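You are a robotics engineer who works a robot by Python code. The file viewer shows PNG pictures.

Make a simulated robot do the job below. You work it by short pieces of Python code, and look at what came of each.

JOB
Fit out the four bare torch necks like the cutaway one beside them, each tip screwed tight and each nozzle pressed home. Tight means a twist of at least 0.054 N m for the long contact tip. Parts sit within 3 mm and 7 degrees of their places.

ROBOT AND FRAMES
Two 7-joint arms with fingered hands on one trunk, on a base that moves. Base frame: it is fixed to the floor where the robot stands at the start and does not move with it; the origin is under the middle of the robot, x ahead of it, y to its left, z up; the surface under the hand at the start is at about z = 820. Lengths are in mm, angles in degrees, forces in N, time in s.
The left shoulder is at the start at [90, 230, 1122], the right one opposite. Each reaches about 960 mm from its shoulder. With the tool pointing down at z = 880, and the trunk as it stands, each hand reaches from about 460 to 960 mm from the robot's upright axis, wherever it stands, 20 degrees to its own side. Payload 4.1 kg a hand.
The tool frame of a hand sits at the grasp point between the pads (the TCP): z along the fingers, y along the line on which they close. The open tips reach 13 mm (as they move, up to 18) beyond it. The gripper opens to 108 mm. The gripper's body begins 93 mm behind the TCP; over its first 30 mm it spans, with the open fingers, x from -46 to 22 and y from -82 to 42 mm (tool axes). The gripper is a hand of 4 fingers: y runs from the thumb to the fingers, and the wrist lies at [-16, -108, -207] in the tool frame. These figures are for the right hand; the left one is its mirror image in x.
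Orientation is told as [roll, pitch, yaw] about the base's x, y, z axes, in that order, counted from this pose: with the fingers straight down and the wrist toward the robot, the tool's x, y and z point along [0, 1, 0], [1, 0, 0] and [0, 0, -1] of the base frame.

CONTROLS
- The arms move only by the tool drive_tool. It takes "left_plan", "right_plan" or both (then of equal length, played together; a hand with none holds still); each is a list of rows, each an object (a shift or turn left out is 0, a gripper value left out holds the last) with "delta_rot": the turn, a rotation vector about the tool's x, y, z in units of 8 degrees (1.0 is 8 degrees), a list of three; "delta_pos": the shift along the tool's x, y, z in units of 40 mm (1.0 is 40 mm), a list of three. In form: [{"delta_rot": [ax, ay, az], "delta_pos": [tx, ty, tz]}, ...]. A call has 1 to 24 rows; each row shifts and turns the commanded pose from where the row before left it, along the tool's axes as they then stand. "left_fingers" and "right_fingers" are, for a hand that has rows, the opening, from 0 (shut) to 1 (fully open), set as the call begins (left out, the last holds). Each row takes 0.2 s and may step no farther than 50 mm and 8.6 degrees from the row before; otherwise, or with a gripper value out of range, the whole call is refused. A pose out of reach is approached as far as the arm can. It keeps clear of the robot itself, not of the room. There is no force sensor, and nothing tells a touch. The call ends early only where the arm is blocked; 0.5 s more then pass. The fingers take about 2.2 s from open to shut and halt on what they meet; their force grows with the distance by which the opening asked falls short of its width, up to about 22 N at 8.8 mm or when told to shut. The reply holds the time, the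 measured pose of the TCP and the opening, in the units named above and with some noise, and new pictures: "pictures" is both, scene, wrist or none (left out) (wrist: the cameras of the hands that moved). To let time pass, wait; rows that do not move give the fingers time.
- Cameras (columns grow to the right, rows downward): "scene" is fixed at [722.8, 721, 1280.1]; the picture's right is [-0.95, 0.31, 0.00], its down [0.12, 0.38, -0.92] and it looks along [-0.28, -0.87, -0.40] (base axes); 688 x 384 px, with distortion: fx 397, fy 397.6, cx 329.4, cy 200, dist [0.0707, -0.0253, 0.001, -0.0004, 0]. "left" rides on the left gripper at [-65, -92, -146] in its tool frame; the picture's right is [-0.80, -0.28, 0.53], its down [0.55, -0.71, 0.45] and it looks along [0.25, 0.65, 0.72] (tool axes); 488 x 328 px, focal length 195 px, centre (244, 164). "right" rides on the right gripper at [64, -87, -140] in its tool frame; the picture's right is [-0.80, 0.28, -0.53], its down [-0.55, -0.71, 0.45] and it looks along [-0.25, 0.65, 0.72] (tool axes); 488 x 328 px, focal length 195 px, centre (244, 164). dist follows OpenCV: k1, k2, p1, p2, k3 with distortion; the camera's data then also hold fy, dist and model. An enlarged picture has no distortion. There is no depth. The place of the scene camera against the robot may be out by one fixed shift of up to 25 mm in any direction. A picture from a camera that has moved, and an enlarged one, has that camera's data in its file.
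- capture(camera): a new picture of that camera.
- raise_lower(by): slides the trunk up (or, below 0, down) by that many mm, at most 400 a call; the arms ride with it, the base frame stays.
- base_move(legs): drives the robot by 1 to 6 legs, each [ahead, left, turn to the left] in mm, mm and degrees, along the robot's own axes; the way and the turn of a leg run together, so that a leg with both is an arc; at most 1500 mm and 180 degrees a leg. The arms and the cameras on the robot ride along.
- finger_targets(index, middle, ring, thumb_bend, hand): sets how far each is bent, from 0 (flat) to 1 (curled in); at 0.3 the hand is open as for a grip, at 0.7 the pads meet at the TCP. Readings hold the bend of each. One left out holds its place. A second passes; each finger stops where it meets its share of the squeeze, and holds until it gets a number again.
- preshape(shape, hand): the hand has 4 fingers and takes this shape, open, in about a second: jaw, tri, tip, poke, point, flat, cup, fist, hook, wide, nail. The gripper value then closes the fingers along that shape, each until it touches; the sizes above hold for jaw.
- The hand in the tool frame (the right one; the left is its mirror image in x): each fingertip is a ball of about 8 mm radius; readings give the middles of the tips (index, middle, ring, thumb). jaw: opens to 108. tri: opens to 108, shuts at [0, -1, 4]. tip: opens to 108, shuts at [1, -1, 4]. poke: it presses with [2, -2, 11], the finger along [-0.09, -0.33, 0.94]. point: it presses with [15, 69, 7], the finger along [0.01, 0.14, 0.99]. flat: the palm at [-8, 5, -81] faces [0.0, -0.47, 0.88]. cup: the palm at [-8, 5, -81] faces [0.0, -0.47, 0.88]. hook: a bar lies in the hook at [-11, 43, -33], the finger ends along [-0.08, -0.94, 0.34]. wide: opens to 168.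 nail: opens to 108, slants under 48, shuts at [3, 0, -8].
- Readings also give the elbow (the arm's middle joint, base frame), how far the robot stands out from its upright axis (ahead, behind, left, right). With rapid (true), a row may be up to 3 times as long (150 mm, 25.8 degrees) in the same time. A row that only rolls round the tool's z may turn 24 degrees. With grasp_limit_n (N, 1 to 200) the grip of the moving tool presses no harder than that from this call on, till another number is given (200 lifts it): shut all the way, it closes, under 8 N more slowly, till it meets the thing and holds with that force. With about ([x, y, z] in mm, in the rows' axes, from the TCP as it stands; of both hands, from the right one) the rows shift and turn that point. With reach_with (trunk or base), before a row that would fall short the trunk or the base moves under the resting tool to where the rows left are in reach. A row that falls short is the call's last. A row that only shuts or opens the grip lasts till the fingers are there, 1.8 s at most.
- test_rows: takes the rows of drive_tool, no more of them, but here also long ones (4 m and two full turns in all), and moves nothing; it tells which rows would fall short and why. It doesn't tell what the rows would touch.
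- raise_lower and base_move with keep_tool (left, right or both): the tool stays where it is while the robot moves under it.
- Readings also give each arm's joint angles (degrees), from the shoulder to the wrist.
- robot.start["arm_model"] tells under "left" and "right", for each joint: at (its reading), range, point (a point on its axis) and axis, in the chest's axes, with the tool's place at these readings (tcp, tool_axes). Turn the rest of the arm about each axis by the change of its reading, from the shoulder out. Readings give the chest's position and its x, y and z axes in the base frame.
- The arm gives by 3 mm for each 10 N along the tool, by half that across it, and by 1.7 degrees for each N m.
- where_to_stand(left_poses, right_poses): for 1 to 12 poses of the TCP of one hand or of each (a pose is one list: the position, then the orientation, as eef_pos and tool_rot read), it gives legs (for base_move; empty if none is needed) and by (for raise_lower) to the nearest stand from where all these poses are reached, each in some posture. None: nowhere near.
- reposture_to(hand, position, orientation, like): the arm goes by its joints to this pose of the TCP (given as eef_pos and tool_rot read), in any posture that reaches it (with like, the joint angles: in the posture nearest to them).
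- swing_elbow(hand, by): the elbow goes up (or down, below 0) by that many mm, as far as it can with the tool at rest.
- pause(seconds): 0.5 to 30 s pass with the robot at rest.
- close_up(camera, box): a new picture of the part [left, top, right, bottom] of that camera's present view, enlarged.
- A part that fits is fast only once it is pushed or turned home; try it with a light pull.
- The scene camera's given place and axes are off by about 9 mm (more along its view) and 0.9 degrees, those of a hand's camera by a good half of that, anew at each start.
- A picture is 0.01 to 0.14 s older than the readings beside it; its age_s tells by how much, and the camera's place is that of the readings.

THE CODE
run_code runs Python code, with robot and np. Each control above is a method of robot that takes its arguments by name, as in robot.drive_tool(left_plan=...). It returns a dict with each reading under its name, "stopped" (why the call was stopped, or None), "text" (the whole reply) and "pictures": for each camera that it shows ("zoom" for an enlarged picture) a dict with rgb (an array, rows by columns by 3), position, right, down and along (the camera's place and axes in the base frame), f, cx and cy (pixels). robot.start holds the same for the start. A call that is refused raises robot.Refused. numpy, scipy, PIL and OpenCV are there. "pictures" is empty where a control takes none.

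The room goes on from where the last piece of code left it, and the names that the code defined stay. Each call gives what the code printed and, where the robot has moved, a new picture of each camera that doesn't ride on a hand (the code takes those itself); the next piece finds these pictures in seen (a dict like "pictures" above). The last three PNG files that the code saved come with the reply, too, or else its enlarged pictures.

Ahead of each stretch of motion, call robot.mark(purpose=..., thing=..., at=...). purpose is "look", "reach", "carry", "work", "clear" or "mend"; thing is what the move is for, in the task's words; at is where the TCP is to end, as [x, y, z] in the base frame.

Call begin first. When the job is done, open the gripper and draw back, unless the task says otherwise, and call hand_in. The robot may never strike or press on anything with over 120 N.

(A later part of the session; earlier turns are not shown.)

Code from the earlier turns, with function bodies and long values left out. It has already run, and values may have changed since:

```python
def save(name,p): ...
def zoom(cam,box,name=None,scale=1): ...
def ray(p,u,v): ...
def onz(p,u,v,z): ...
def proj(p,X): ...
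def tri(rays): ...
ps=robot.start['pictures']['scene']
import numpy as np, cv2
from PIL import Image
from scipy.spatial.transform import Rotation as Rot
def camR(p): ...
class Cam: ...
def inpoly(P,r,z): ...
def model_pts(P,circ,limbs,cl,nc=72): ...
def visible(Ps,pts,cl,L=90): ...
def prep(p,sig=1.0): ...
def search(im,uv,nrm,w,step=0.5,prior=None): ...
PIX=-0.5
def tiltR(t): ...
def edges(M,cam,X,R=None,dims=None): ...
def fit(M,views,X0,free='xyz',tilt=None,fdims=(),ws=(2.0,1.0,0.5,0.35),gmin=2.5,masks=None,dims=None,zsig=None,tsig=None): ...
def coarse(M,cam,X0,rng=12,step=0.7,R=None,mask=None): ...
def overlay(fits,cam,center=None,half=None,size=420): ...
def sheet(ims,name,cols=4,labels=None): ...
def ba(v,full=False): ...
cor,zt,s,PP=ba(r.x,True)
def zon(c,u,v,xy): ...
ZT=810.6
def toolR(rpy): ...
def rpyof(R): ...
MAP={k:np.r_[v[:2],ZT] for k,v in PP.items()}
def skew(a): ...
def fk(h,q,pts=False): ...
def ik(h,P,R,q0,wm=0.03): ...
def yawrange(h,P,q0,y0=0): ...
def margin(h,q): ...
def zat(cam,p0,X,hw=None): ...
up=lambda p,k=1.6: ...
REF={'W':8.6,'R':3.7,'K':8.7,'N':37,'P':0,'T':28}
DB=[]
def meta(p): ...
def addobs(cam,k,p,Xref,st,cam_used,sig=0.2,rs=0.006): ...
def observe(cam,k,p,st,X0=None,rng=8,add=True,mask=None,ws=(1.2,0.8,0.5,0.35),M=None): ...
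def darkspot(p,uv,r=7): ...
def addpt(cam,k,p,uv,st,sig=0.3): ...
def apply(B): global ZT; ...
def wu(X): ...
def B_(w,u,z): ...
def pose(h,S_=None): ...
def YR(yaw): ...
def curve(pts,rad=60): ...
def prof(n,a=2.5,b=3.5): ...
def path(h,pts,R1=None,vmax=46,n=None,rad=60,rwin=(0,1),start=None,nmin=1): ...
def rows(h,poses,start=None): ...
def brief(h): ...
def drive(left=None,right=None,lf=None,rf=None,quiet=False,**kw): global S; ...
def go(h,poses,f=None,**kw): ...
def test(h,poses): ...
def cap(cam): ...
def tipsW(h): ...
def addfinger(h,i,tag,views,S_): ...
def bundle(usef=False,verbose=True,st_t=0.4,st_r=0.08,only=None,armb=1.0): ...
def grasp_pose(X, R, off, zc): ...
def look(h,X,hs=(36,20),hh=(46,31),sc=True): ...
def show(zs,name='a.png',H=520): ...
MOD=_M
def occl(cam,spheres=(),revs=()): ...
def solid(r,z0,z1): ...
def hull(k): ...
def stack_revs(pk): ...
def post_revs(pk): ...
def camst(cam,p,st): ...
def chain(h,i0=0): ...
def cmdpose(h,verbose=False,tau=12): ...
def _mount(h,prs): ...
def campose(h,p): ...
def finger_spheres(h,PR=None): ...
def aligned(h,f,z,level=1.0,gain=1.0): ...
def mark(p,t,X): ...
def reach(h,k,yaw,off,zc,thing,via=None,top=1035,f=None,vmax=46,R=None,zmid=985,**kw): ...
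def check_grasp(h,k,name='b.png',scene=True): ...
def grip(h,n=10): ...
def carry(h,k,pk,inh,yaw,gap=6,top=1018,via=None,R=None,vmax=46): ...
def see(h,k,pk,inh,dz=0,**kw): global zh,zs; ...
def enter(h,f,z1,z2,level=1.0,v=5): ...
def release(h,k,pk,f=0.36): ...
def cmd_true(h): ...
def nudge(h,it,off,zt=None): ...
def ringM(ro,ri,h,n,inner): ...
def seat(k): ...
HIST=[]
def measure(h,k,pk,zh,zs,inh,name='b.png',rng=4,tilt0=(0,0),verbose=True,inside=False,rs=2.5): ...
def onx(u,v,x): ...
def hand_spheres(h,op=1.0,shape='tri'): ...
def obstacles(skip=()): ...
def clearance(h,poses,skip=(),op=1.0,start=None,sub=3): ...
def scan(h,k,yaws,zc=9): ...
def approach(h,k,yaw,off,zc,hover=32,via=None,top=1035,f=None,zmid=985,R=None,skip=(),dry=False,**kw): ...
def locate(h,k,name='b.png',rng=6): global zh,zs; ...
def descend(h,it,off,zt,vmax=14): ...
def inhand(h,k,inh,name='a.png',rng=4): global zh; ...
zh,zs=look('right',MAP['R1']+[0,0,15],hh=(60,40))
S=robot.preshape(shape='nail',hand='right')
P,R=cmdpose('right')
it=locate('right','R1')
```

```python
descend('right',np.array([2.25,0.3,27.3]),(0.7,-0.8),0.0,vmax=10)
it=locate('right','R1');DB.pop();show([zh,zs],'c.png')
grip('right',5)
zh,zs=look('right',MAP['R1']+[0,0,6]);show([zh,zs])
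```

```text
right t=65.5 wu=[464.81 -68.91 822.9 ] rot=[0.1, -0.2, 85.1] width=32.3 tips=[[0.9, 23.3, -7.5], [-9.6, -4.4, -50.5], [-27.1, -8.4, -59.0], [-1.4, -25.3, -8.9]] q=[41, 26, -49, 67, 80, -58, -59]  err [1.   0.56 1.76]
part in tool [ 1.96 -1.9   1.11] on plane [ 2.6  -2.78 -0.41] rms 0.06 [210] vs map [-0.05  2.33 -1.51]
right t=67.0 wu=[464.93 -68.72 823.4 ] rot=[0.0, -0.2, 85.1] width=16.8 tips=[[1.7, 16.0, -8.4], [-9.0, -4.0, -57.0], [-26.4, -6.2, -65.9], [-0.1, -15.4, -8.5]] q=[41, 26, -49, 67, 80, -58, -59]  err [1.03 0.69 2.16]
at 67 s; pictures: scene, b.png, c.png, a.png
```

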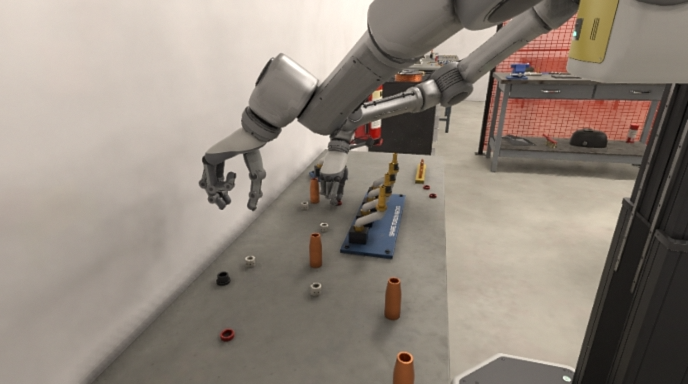

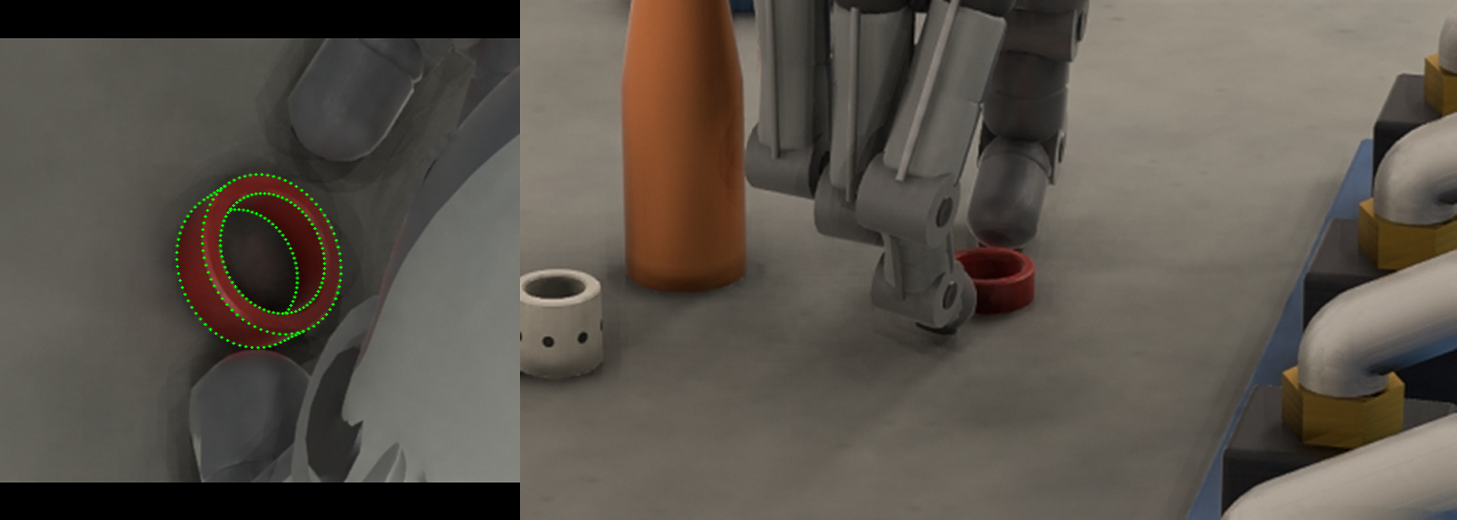

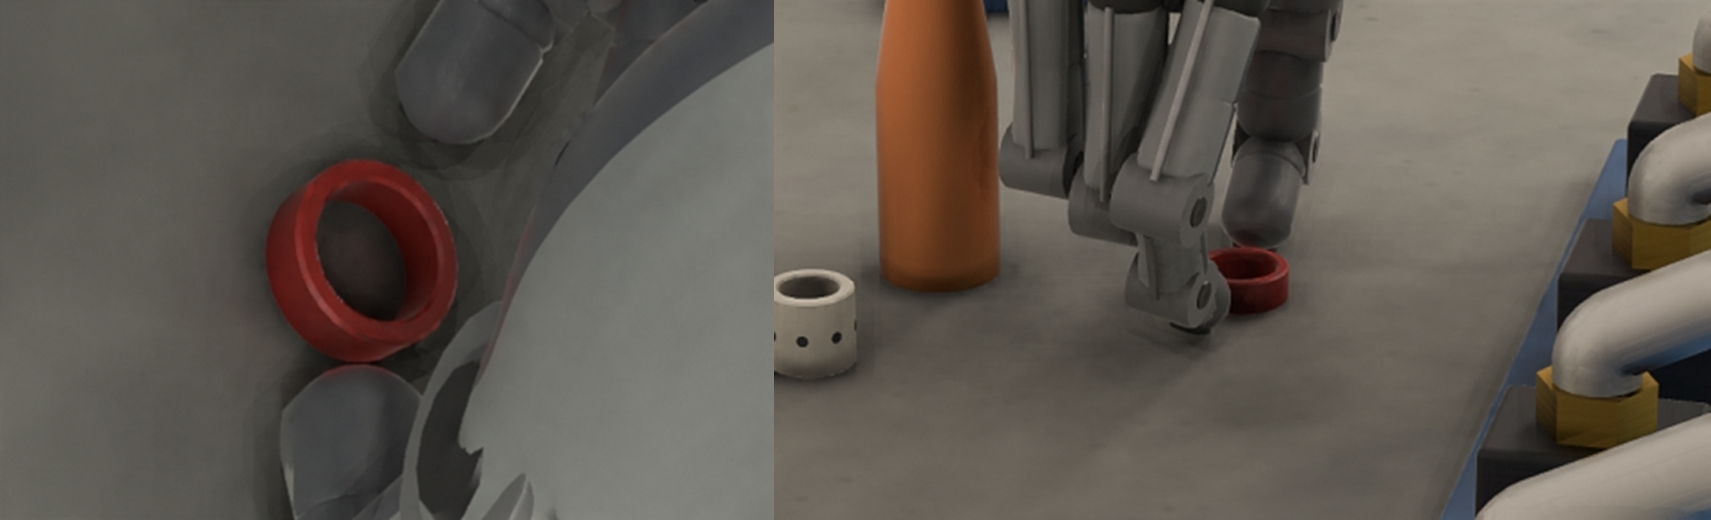

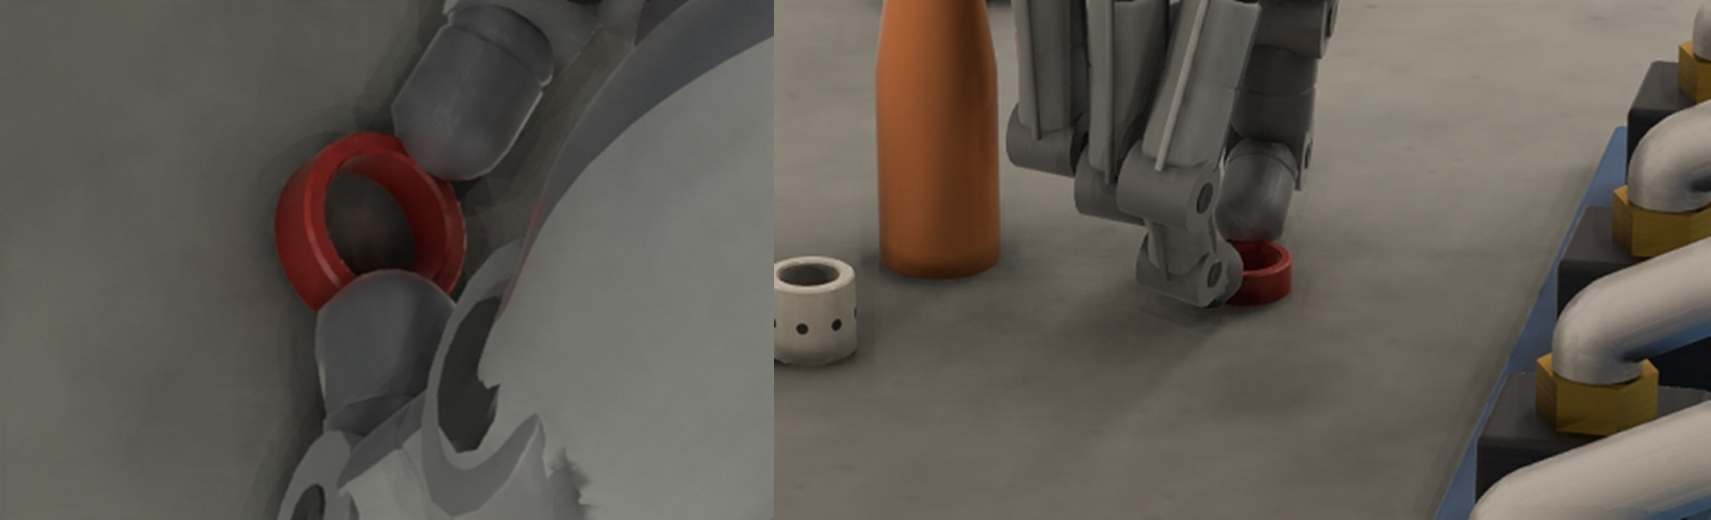

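```python
m=open('meas.py').read()
fs_src=m[m.index('def finger_spheres'):m.index('def occl')].replace("        for t,r in ((0,8.6)","        if S_[h+'_shape']=='nail': d=np.array([0,0.95,-0.3]) if i<3 else np.array([0,-0.95,-0.3])\n        for t,r in ((0,8.6)")
exec(fs_src)
P,R=cmdpose('right');mark('carry','red ring onto the third torch neck',MAP['P3']+[0,0,-27])
go('right',path('right',[P+[0,0,24]],R,vmax=8))
inh,axh=inhand('right','R',[2,0,1])
```

```text
right t=68.4 wu=[464.76 -69.77 846.1 ] rot=[0.0, -0.2, 85.1] width=11.7 tips=[[2.2, 15.1, -7.9], [-9.3, -3.7, -61.4], [-27.6, -6.2, -69.1], [0.5, -13.6, -7.9]] q=[41, 28, -48, 72, 79, -59, -55]  err [ 0.77 -0.43  0.74]
in hand [ 11.64  -8.84 -10.05] lean in tool x,y [-7.37  5.13] rms 0.3 [75] [218]
at 68 s; pictures: scene, a.png
```

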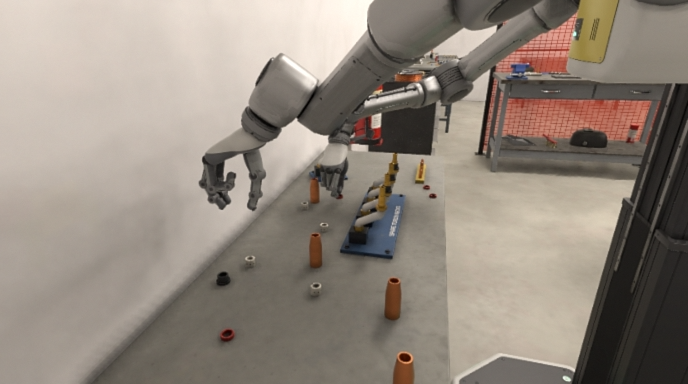

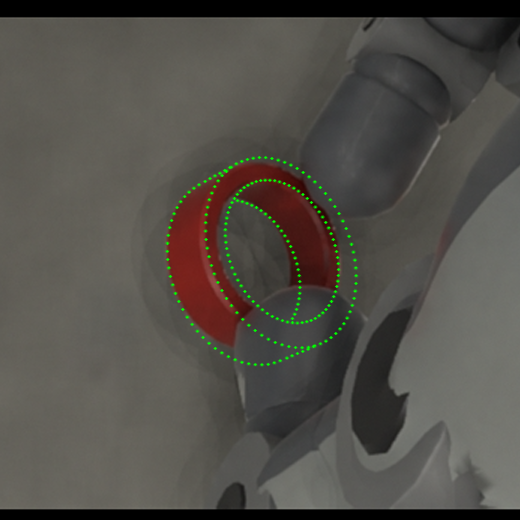

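```python
def wide_fit(h,k,zh,inh,tilts=(-24,-12,0,12,24),rng=4,zsig=0.7,masks=None):
    Pc,Rc=campose(h,zh);c=Cam(zh,cor[h]);mk=masks or occl(c,finger_spheres(h,(Pc,Rc)));M=MOD[k];zr=REF[k] if k!='T' else 14;C0=Pc+Rc@np.array(inh)+[0,0,zr];res=[]
    for a in tilts:
        for b in tilts:
            Rt=tiltR((a,b));X0=C0-Rt[:,2]*zr;uv,s=coarse(M,c,X0,rng=rng,step=0.5,mask=mk,R=Rt);o,d=c.ray(*uv);res.append((s,a,b,o+d*np.linalg.norm(X0-o)))
    res.sort(key=lambda r:-r[0]);out=[]
    for s,a,b,X in res[:3]:
        f1=fit(M,[c],X,free='xyzt',ws=(1.0,0.7,0.5,0.35,0.3),masks=[mk],zsig=zsig,tsig=4,gmin=1.8,tilt=(a,b));f1['cam']=c;out.append(f1)
    f1=max(out,key=lambda f:f['n'][0]/f['nvis'][0]-f['rms'])
    it=Rc.T@(f1['X']-Pc);ax=Rc.T@tiltR(f1['tilt'])[:,2]
    print('in hand',it,'lean in tool x,y',np.degrees(np.arcsin(ax[:2])),'tilt',f1['tilt'],'rms',round(f1['rms'],2),f1['n'],f1['nvis'])
    return f1,it,ax
zh,zs=look('right',MAP['R1']+[0,0,26]);show([zh,zs],'c.png')
f1,inh,axh=wide_fit('right','R',zh,[2.5,0,1]);sheet([overlay([f1],f1['cam'],half=26,size=520)],'a.png')
```

```text
in hand [ 7.71 -1.41  1.25] lean in tool x,y [-11.4    6.16] tilt [ 2.05 12.75] rms 0.09 [77] [218]
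at 68 s; pictures: c.png, a.png
```

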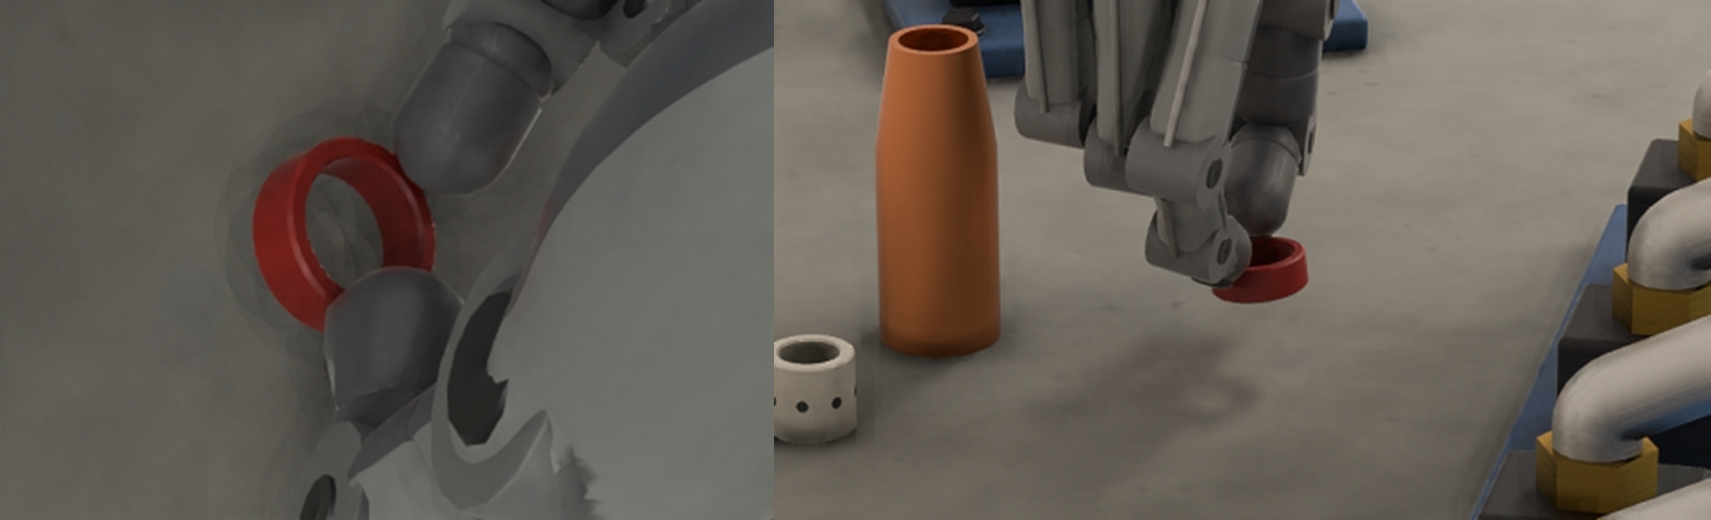

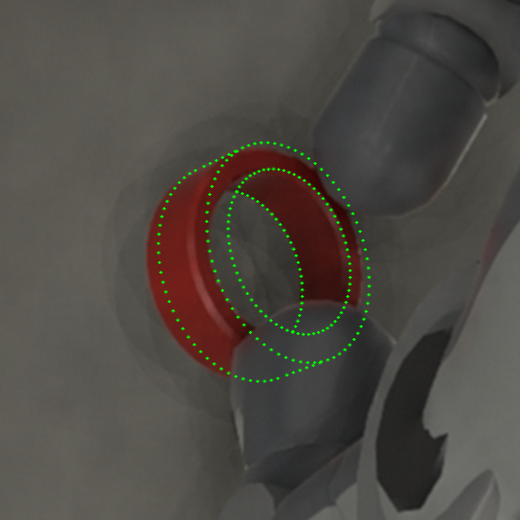

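```python
f1,inh,axh=wide_fit('right','R',zh,[8,0,1],rng=4,zsig=1.5,tilts=(-20,-10,0,10,20))
cs=Cam(zs,cor['scene']);P,R=campose('right',zh)
uv,s=coarse(MOD['R'],cs,f1['X'],rng=6,step=0.4,R=tiltR(f1['tilt']),mask=occl(cs,finger_spheres('right')));o,d=cs.ray(*uv)
f2=fit(MOD['R'],[cs],o+d*np.linalg.norm(f1['X']-o),free='xzt',tilt=f1['tilt'],masks=[occl(cs,finger_spheres('right'))],ws=(1,0.7,0.5,0.4));print(f2['tilt'],R.T@(f2['X']-P))
sheet([overlay([f1],f1['cam'],half=26,size=520),overlay([f2],cs,half=26,size=520)],'a.png')
```

```text
in hand [6.15 1.57 6.95] lean in tool x,y [-6.46 -0.1 ] tilt [4.08 4.99] rms 0.07 [147] [220]
[2.73 6.28] [ 7.7  -0.04  4.69]
at 68 s; pictures: a.png
```

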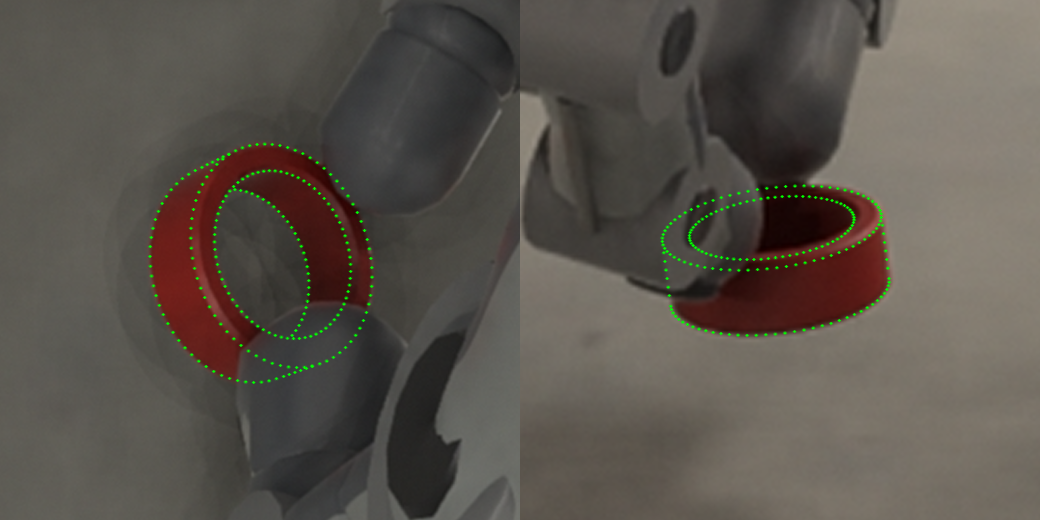

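```python
robot.mark(purpose='mend',thing='red ring that slid in the pinch',at=[float(x) for x in cmdpose('right')[0]])
go('right',[cmdpose('right')]*6,f=0,grasp_limit_n=3)
zh,zs=look('right',MAP['R1']+[0,0,22]);show([zh,zs],'c.png')
f1,inh,axh=wide_fit('right','R',zh,inh,rng=3,zsig=1.5,tilts=(-10,0,10,20));sheet([overlay([f1],f1['cam'],half=26,size=520)],'a.png')
```

```text
right t=70.0 wu=[464.85 -69.72 846.1 ] rot=[0.0, -0.2, 85.1] width=10.8 tips=[[2.7, 15.7, -7.3], [-8.9, -3.7, -58.0], [-26.5, -7.0, -66.1], [0.5, -13.6, -7.9]] q=[41, 28, -48, 72, 79, -59, -55]  err [ 0.76 -0.36  0.65]
in hand [5.87 1.44 7.31] lean in tool x,y [-6.69  0.81] tilt [3.51 5.71] rms 0.07 [142] [220]
at 70 s; pictures: scene, c.png, a.png
```

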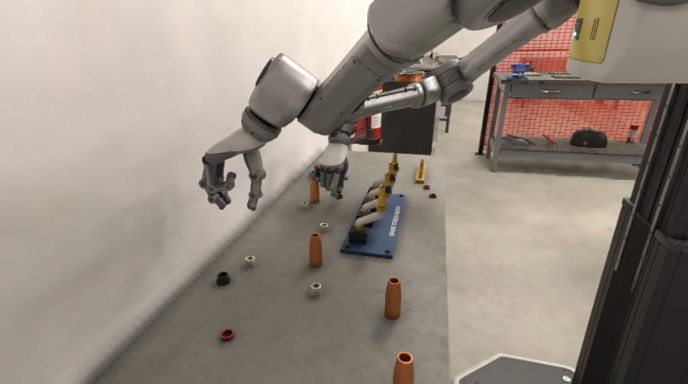

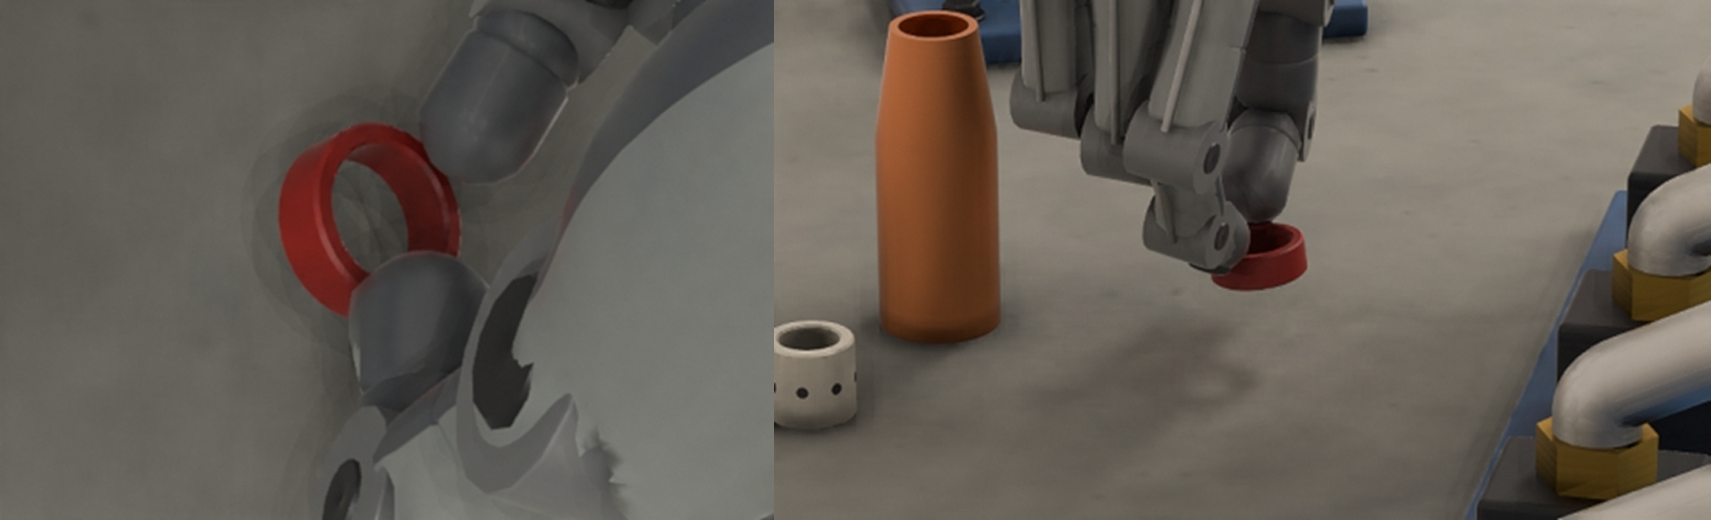

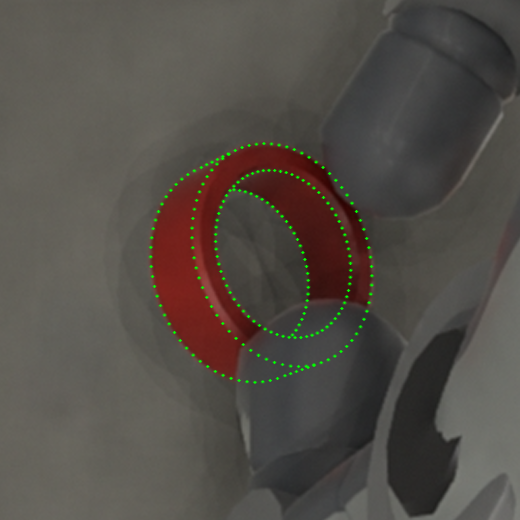

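```python
def levelR(yaw,axh):
    R=YR(yaw);a=R@axh;v=np.cross(a,[0,0,1.]);v=v/np.linalg.norm(v)*np.arcsin(np.linalg.norm(v));return Rot.from_rotvec(v).as_matrix()@R
inh=np.array([6.6,0.7,6.0])
carry('right','R','P3',inh,20,R=levelR(20,axh),gap=7,vmax=36)
f=see('right','R','P3',inh)
```

```text
right t=73.8 wu=[304.9   59.29 987.7 ] rot=[-6.7, -0.8, 20.0] width=0.0 tips=[[3.2, 7.7, -7.1], [-8.4, -4.0, -57.3], [-26.5, -7.0, -66.1], [3.4, -4.5, -9.0]] q=[26, 14, -62, 119, -4, -96, 49]  err [-1.65 -0.01  2.17]
 neck in hand cam [(array([-1.05,  0.07]), 75, 0.12), (array([-1.13,  0.16]), 153, 0.11)]
 part-post (w,u,z) [-4.2   0.16  3.12] lean [4.79 3.09] hand [4.32 3.04] scene [5.29 1.44] rms 0.13 0.12 [26] [65] 
 in hand [ 7.49 -4.19  9.08] gap [0.25 0.25] scene post [0.06 0.04 0.03] single [-4.99  0.39  3.73]
at 74 s; pictures: scene, b.png
```

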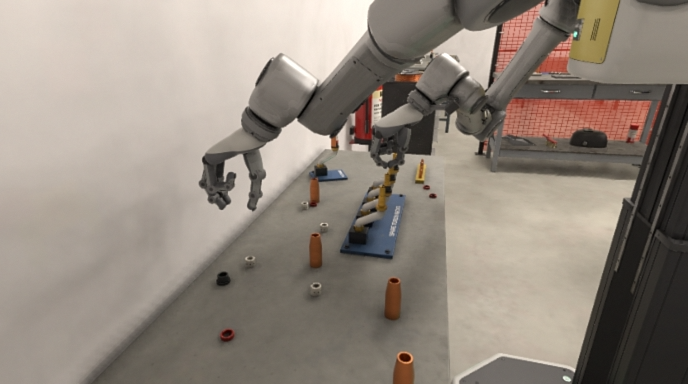

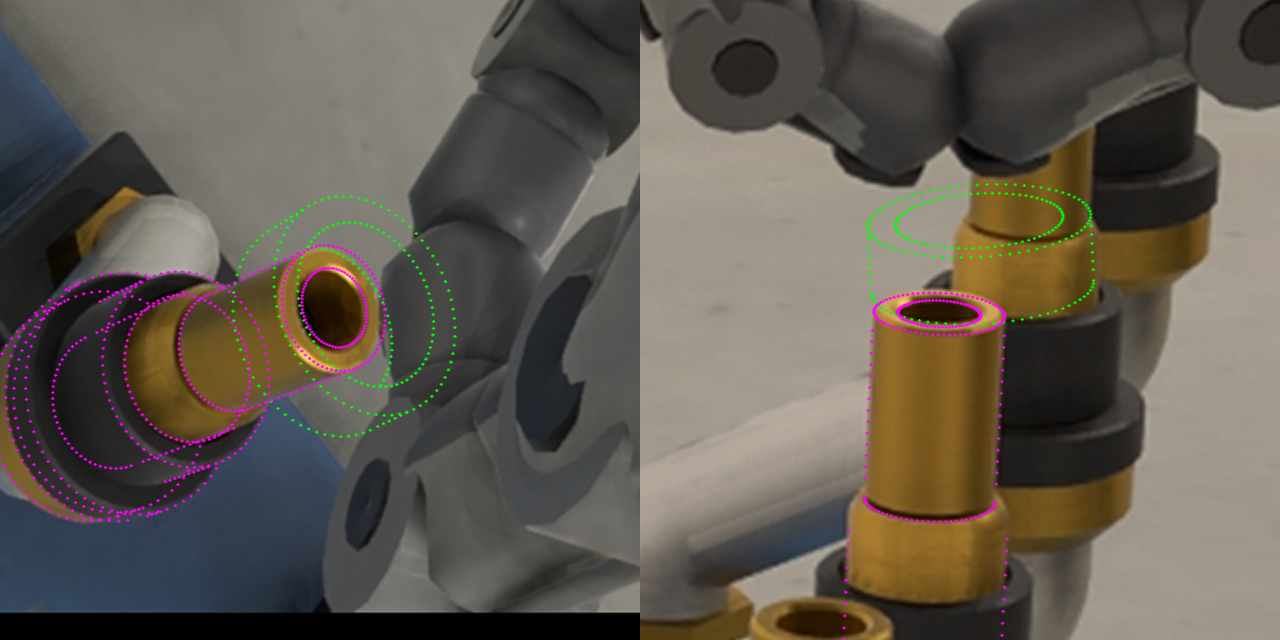

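```python
z1=zoom('scene',[290,180,350,216]);pr=cap('right');z2_=zat('right',pr,B_(525,-40,825),hw=(54,36))
show([z2_,z1],'a.png',600);Image.fromarray(pr['rgb']).resize((976,656),Image.LANCZOS).save('r.png')
```

```text
at 74 s; pictures: a.png, r.png
```

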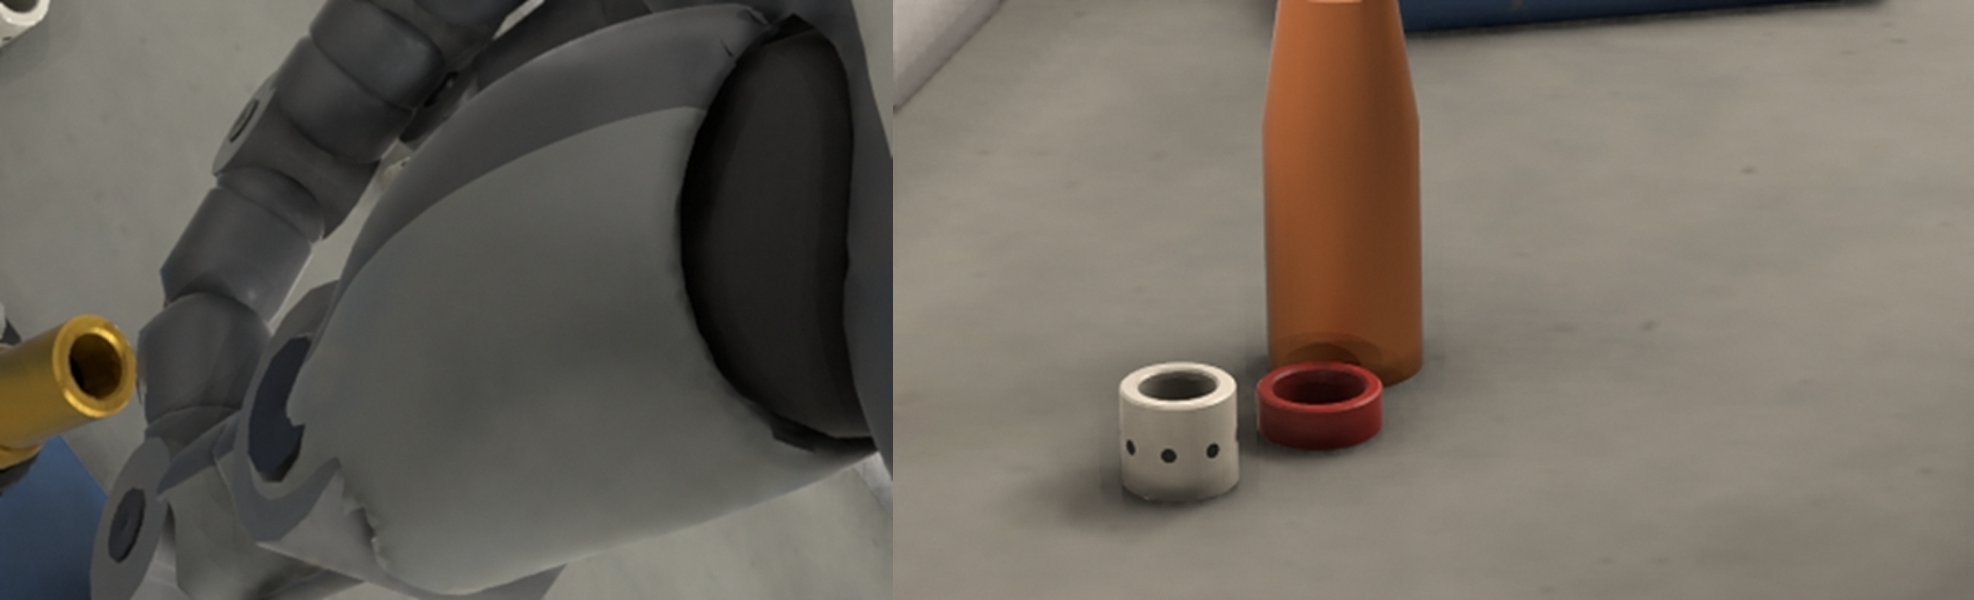

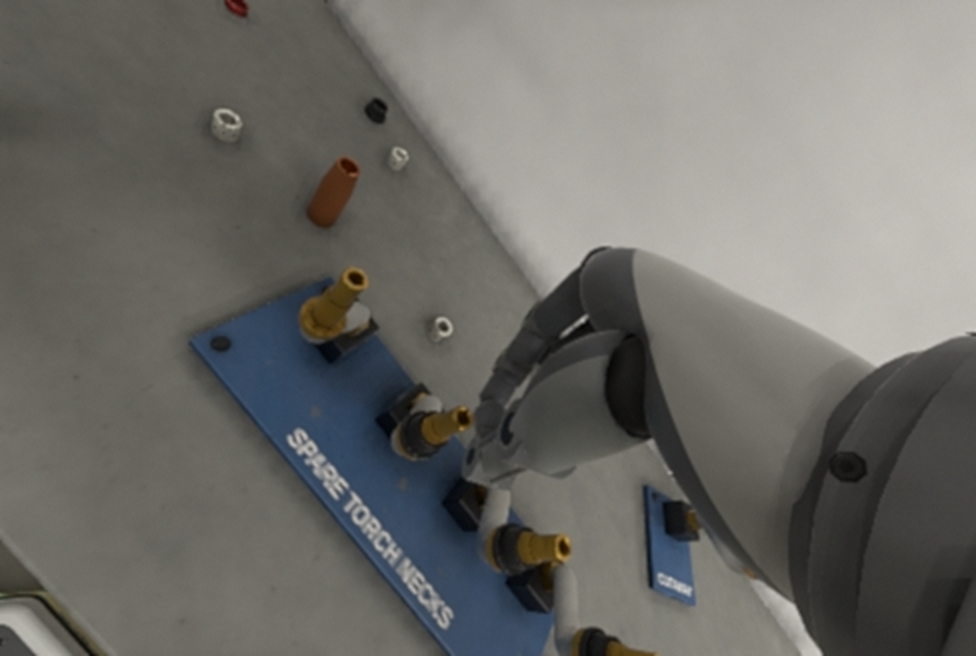

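```python
c=Cam(z1,cor['scene']);X=c.onz((1320-893)/600*382,425/600*382,ZT)
ims=[]
for k,X0 in (('R1',X),('W1',MAP['W1']),('N1',MAP['N1'])):
    uv,s=coarse(MOD[k[0]],c,X0,rng=4,step=0.4);ff=fit(MOD[k[0]],[c],c.onz(*uv,ZT),free='xy',ws=(0.8,0.5,0.35));print(k,wu(ff['X']),wu(MAP[k]));ims.append(overlay([ff],c,size=300))
    if k=='R1': XR1=ff['X']
for o in DB:
    if o['key']=='R1': o['key']='R9'
MAP['R9']=MAP['R1'].copy();MAP['R1']=XR1
h,k,pk,a,b,ff=HIST[0];print(k,pk)
c=Cam(b,cor['scene']);P,R=campose('right',a);P=P-ff['dd'];q=c.proj(P+R@[0,0,3]);k_=9
x0,y0=int(q[0]-95),int(q[1]-50);im=cv2.resize(b['rgb'][y0:y0+100,x0:x0+190],None,fx=k_,fy=k_,interpolation=cv2.INTER_CUBIC)
im=np.clip(255*(im/255.)**0.7,0,255).astype(np.uint8)
for X,r in (([10,13.1,4.3],7.5),([-0.8,-17.6,3.0],7.5)):
    W=P+R@X;u=(c.proj(W)-[x0,y0])*k_;cv2.circle(im,(int(u[0]),int(u[1])),int(r*c.scale(W)*k_),(0,255,0),1,cv2.LINE_AA);cv2.circle(im,(int(u[0]),int(u[1])),3,(0,255,0),-1)
print(c.scale(P)*k_,R.T@((P-c.o)/np.linalg.norm(P-c.o)))
Image.fromarray(im).save('a.png')
```

```text
R1 [528.5  -40.82 821.33] [462.06 -70.27 821.33]
W1 [545.22 -13.07 821.33] [544.94 -12.51 821.38]
N1 [532.2  -68.61 821.33] [531.97 -69.84 821.28]
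K P3
35.888098553342246 [-0.93 -0.22  0.31]
at 74 s; pictures: a.png
```

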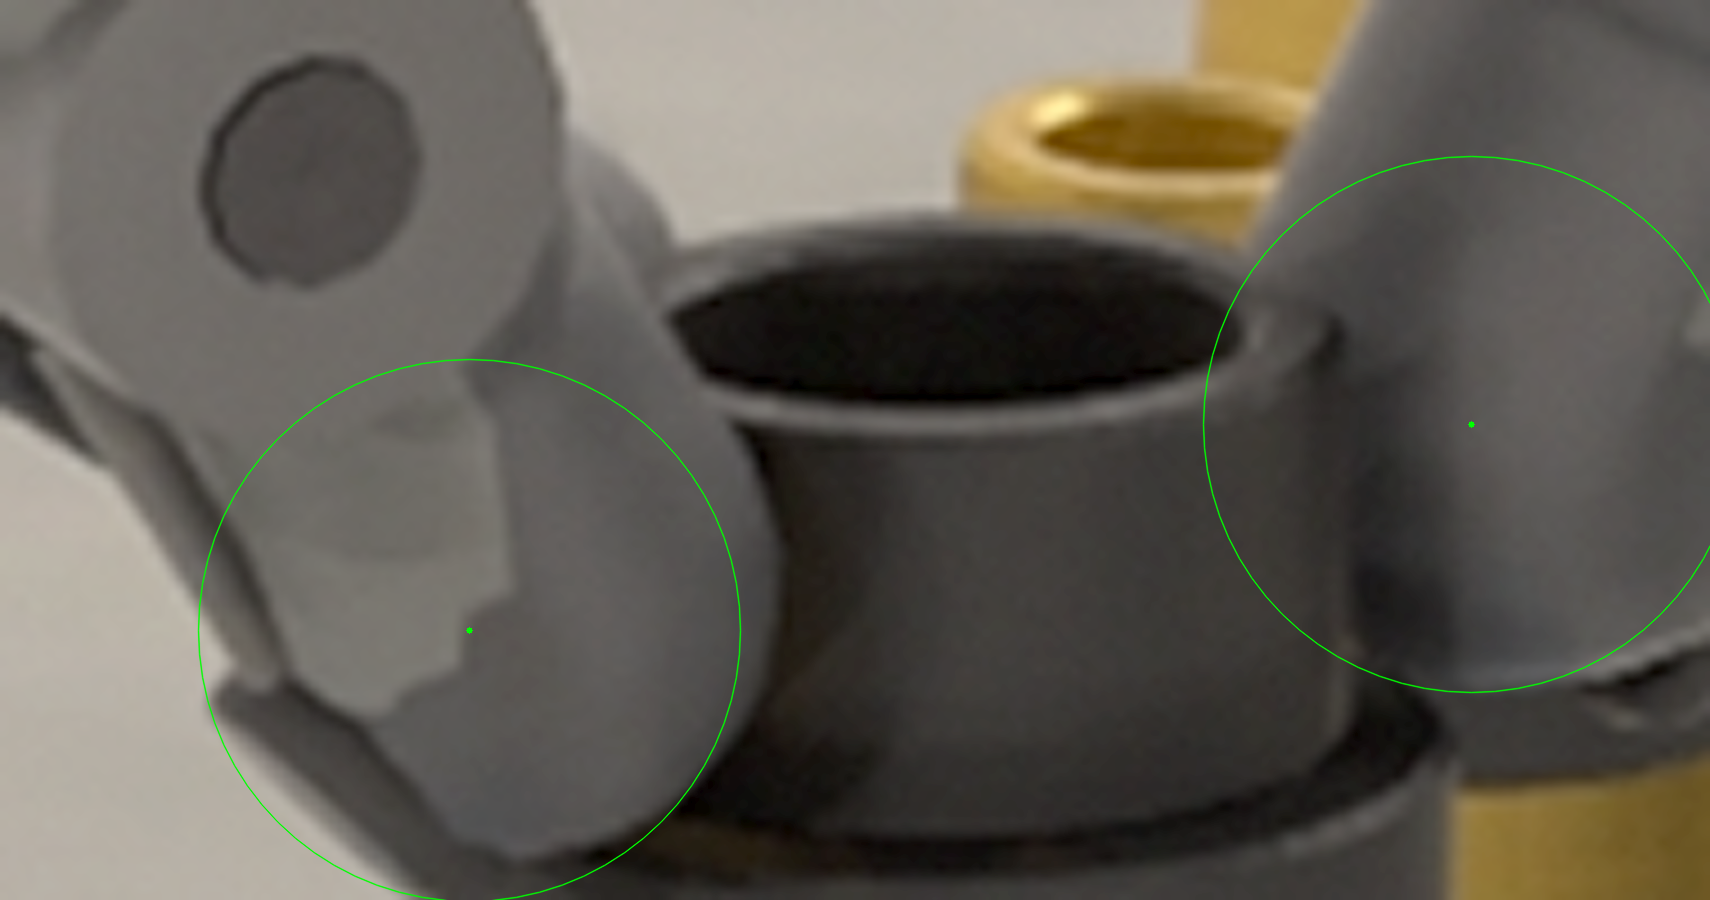

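```python
P,R=cmdpose('right');Rg=YR(10);g=grasp_pose(MAP['R3'],Rg,(0.3,-1.5),ZT+8)
mark('reach','red ring',g)
pp=path('right',[P+[0,0,45],np.r_[g[:2],1010],g+[0,0,120]],Rg,rad=50,rwin=(0.1,0.8));print(clearance('right',pp,skip=('P3',)),test('right',pp))
go('right',pp)
S=robot.preshape(shape='tri',hand='right')
go('right',path('right',[g+[0,0,26]],Rg,n=8),f=0.27,grasp_limit_n=10)
it=locate('right','R3')
```

```text
[('P1', (36.9, 12)), ('P2', (38.4, 0)), ('P4', (66.4, 0)), ('P3n', (68.6, 0))] every row is in reach
right fingertips at the last pose, as now bent (base frame): [[51.0, -335.0, 960.0], [35.0, -342.0, 1010.0], [25.0, -357.0, 1019.0], [39.0, -330.0, 962.0]]
right t=78.8 wu=[ 214.56 -261.72  955.8 ] rot=[0.0, 0.0, 9.8] width=0.0 tips=[[3.2, 7.7, -7.1], [-8.4, -4.0, -57.3], [-26.5, -7.0, -66.1], [3.4, -4.5, -9.0]] q=[58, 80, -124, 134, -21, -52, 116]  err [-0.39 -1.18  2.47]
right t=81.8 wu=[ 214.65 -261.66  858.6 ] rot=[0.0, 0.0, 9.8] width=28.9 tips=[[9.5, 21.2, 4.0], [-8.5, 21.6, 4.7], [-26.8, -7.8, -60.6], [-0.5, -22.4, 3.0]] q=[48, 70, -121, 119, -28, -50, 124]  err [-0.31 -1.13 -0.73]
part in tool [ 0.99 -0.64 38.36] on plane [ 1.41 -1.21 37.17] rms 0.06 [166] vs map [ 0.48  0.24 -1.19]
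at 82 s; pictures: scene, b.png
```

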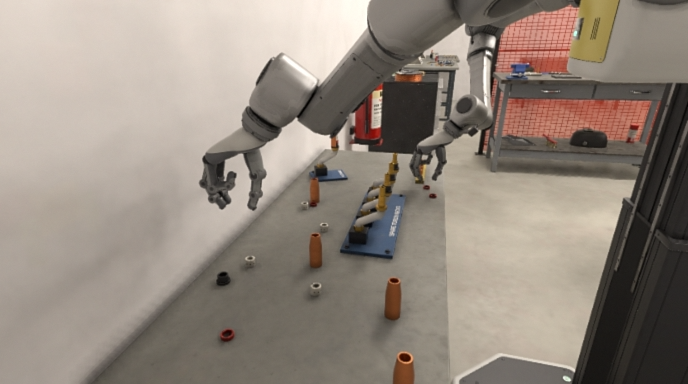

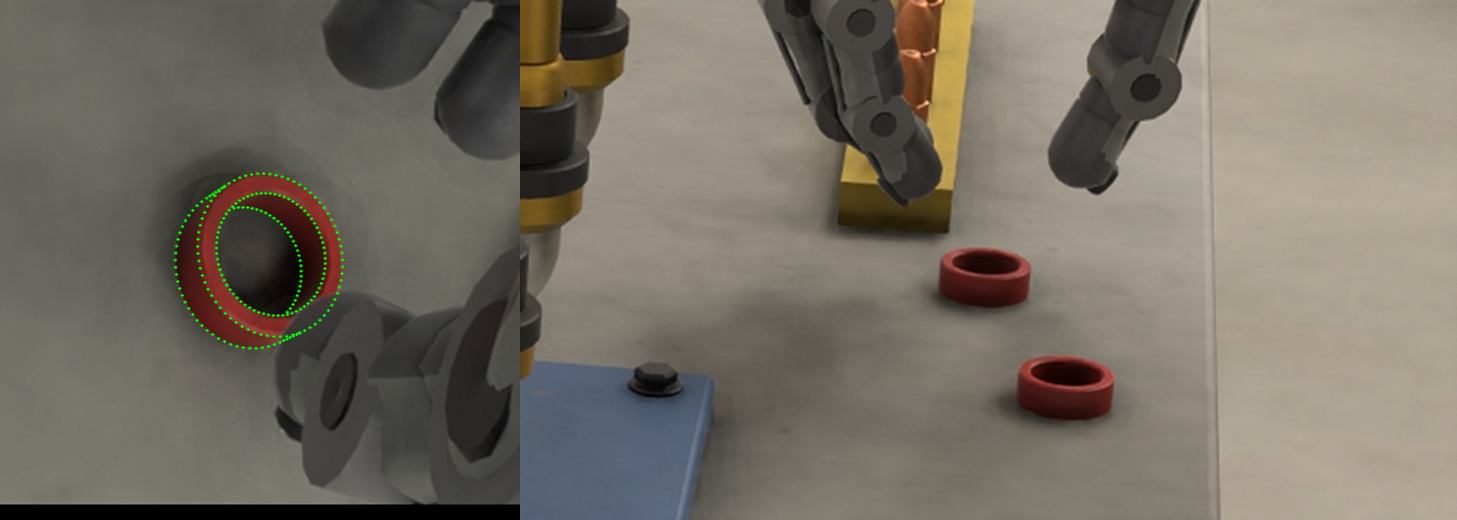

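```python
def crop(z,cam,X,half=(48,24),k=17,gamma=0.75,name='a.png'):
    c=Cam(z,cor[cam]);q=c.proj(X);s=k/c.scale(X);W,H=int(2*half[0]*k),int(2*half[1]*k)
    A=np.array([[s,0,W/2-s*q[0]],[0,s,H/2-s*q[1]]]);A2=A.copy();A2[:,2]+=-s*PIX+PIX
    im=cv2.warpAffine(z['rgb'],A2,(W,H),flags=cv2.INTER_CUBIC);im=np.clip(255*(im/255.)**gamma,0,255).astype(np.uint8)
    if name: Image.fromarray(im).save(name)
    return c,A,im
zs=zat('scene',ps,MAP['R3']+[0,0,20],hw=(30,17))
c,A,im=crop(zs,'scene',MAP['R3']+[0,0,20],half=(40,26),k=18)
ff=fit(MOD['R'],[c],MAP['R3'],free='xz',ws=(0.8,0.5,0.35));print(ff['X']-MAP['R3'])
P,R=campose('right',zh);Ph=MAP['R3']-R@it;print(it,wu(Ph),wu(cmdpose('right')[0]))
for X in ([9.7,21.4,4.0],[-1,-22.4,3.0]):
    W=Ph+R@X;u=A@np.r_[c.proj(W),1];cv2.circle(im,(int(u[0]),int(u[1])),int(7.5*18),(0,255,0),1,cv2.LINE_AA);cv2.circle(im,(int(u[0]),int(u[1])),3,(0,255,0),-1)
    for dz in (8,9,10):
        u=A@np.r_[c.proj(W+R@[0,2*np.sign(X[1]),dz]),1];cv2.line(im,(int(u[0])-60,int(u[1])),(int(u[0])+60,int(u[1])),(255,255,0),1)
Image.fromarray(im).save('a.png')
```

```text
[-0.11  0.    0.4 ]
[ 1.16 -0.87 37.88] [ 214.54 -261.53  859.22] [ 214.9  -260.62  859.21]
at 82 s; pictures: a.png
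```

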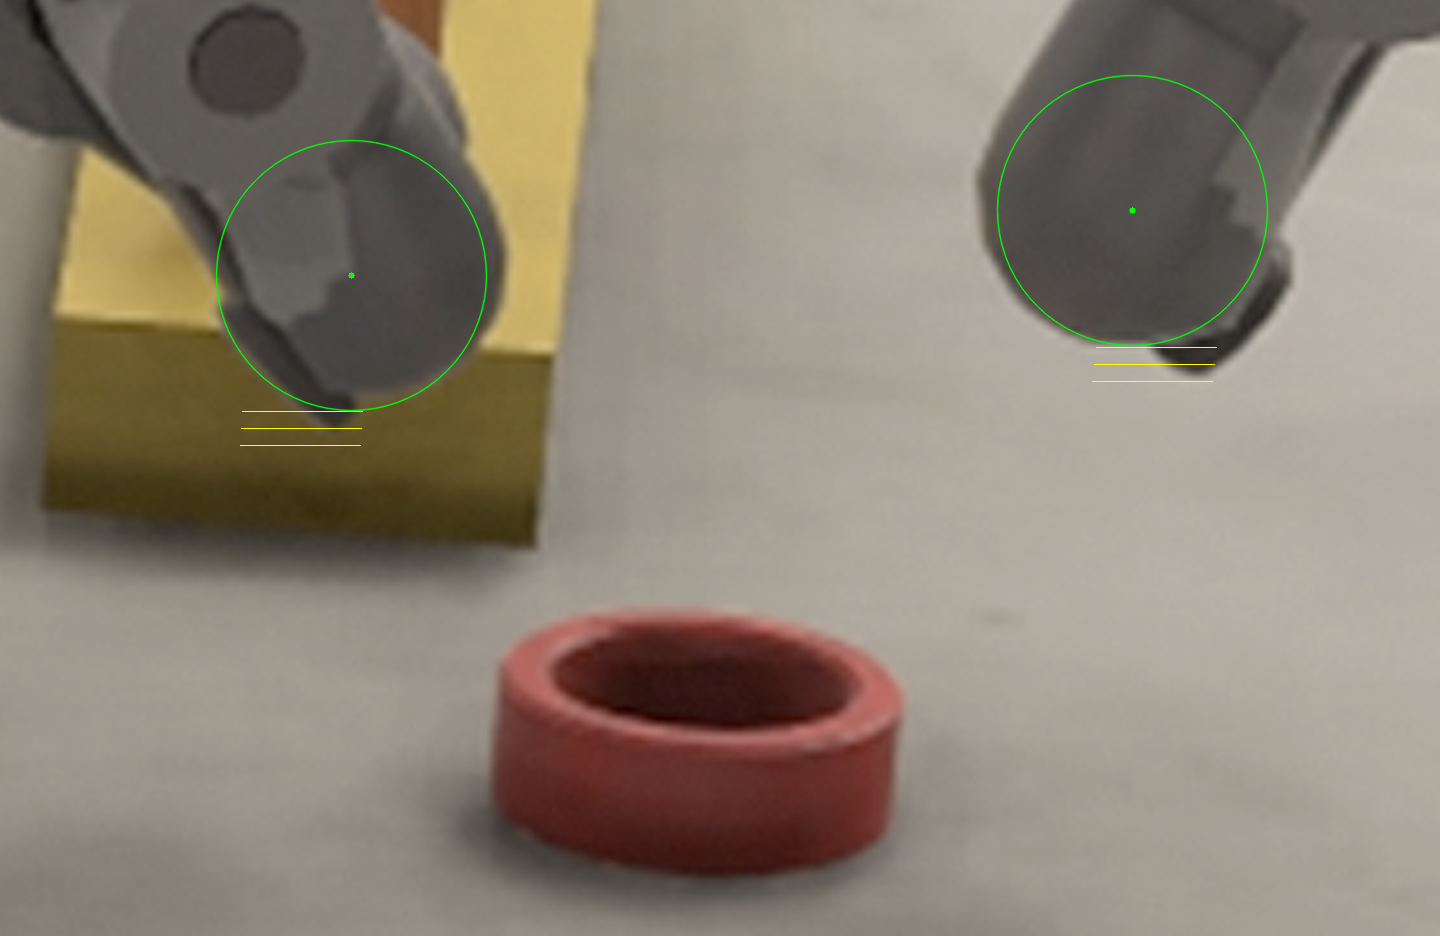

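```python
descend('right',it,(0.3,-1.0),12.4,vmax=10)
it2=locate('right','R3',name='c.png')
grip('right',1.5)
zh,zs=look('right',MAP['R3']+[0,0,6],hs=(30,17));show([zh,zs])
```

```text
right t=83.3 wu=[ 213.27 -260.41  833.1 ] rot=[0.0, 0.0, 9.8] width=31.2 tips=[[8.7, 22.0, 4.4], [-8.9, 22.9, 3.8], [-27.0, -7.9, -58.3], [-0.7, -22.8, 3.5]] q=[47, 68, -121, 115, -29, -50, 126]  err [-1.62 -0.65 -0.63]
part in tool [-0.77 -0.04 12.5 ] on plane [-0.8   0.01 12.59] rms 0.06 [199] vs map [1.17 0.81 0.09]
right t=84.6 wu=[ 213.15 -260.6   833.3 ] rot=[0.0, 0.0, 9.8] width=17.0 tips=[[10.1, 13.5, 4.1], [-8.9, 14.4, 4.6], [-26.9, -7.5, -61.0], [-1.1, -18.8, 3.1]] q=[47, 68, -121, 115, -29, -50, 126]  err [-1.57 -0.87 -0.34]
at 85 s; pictures: scene, c.png, a.png
```

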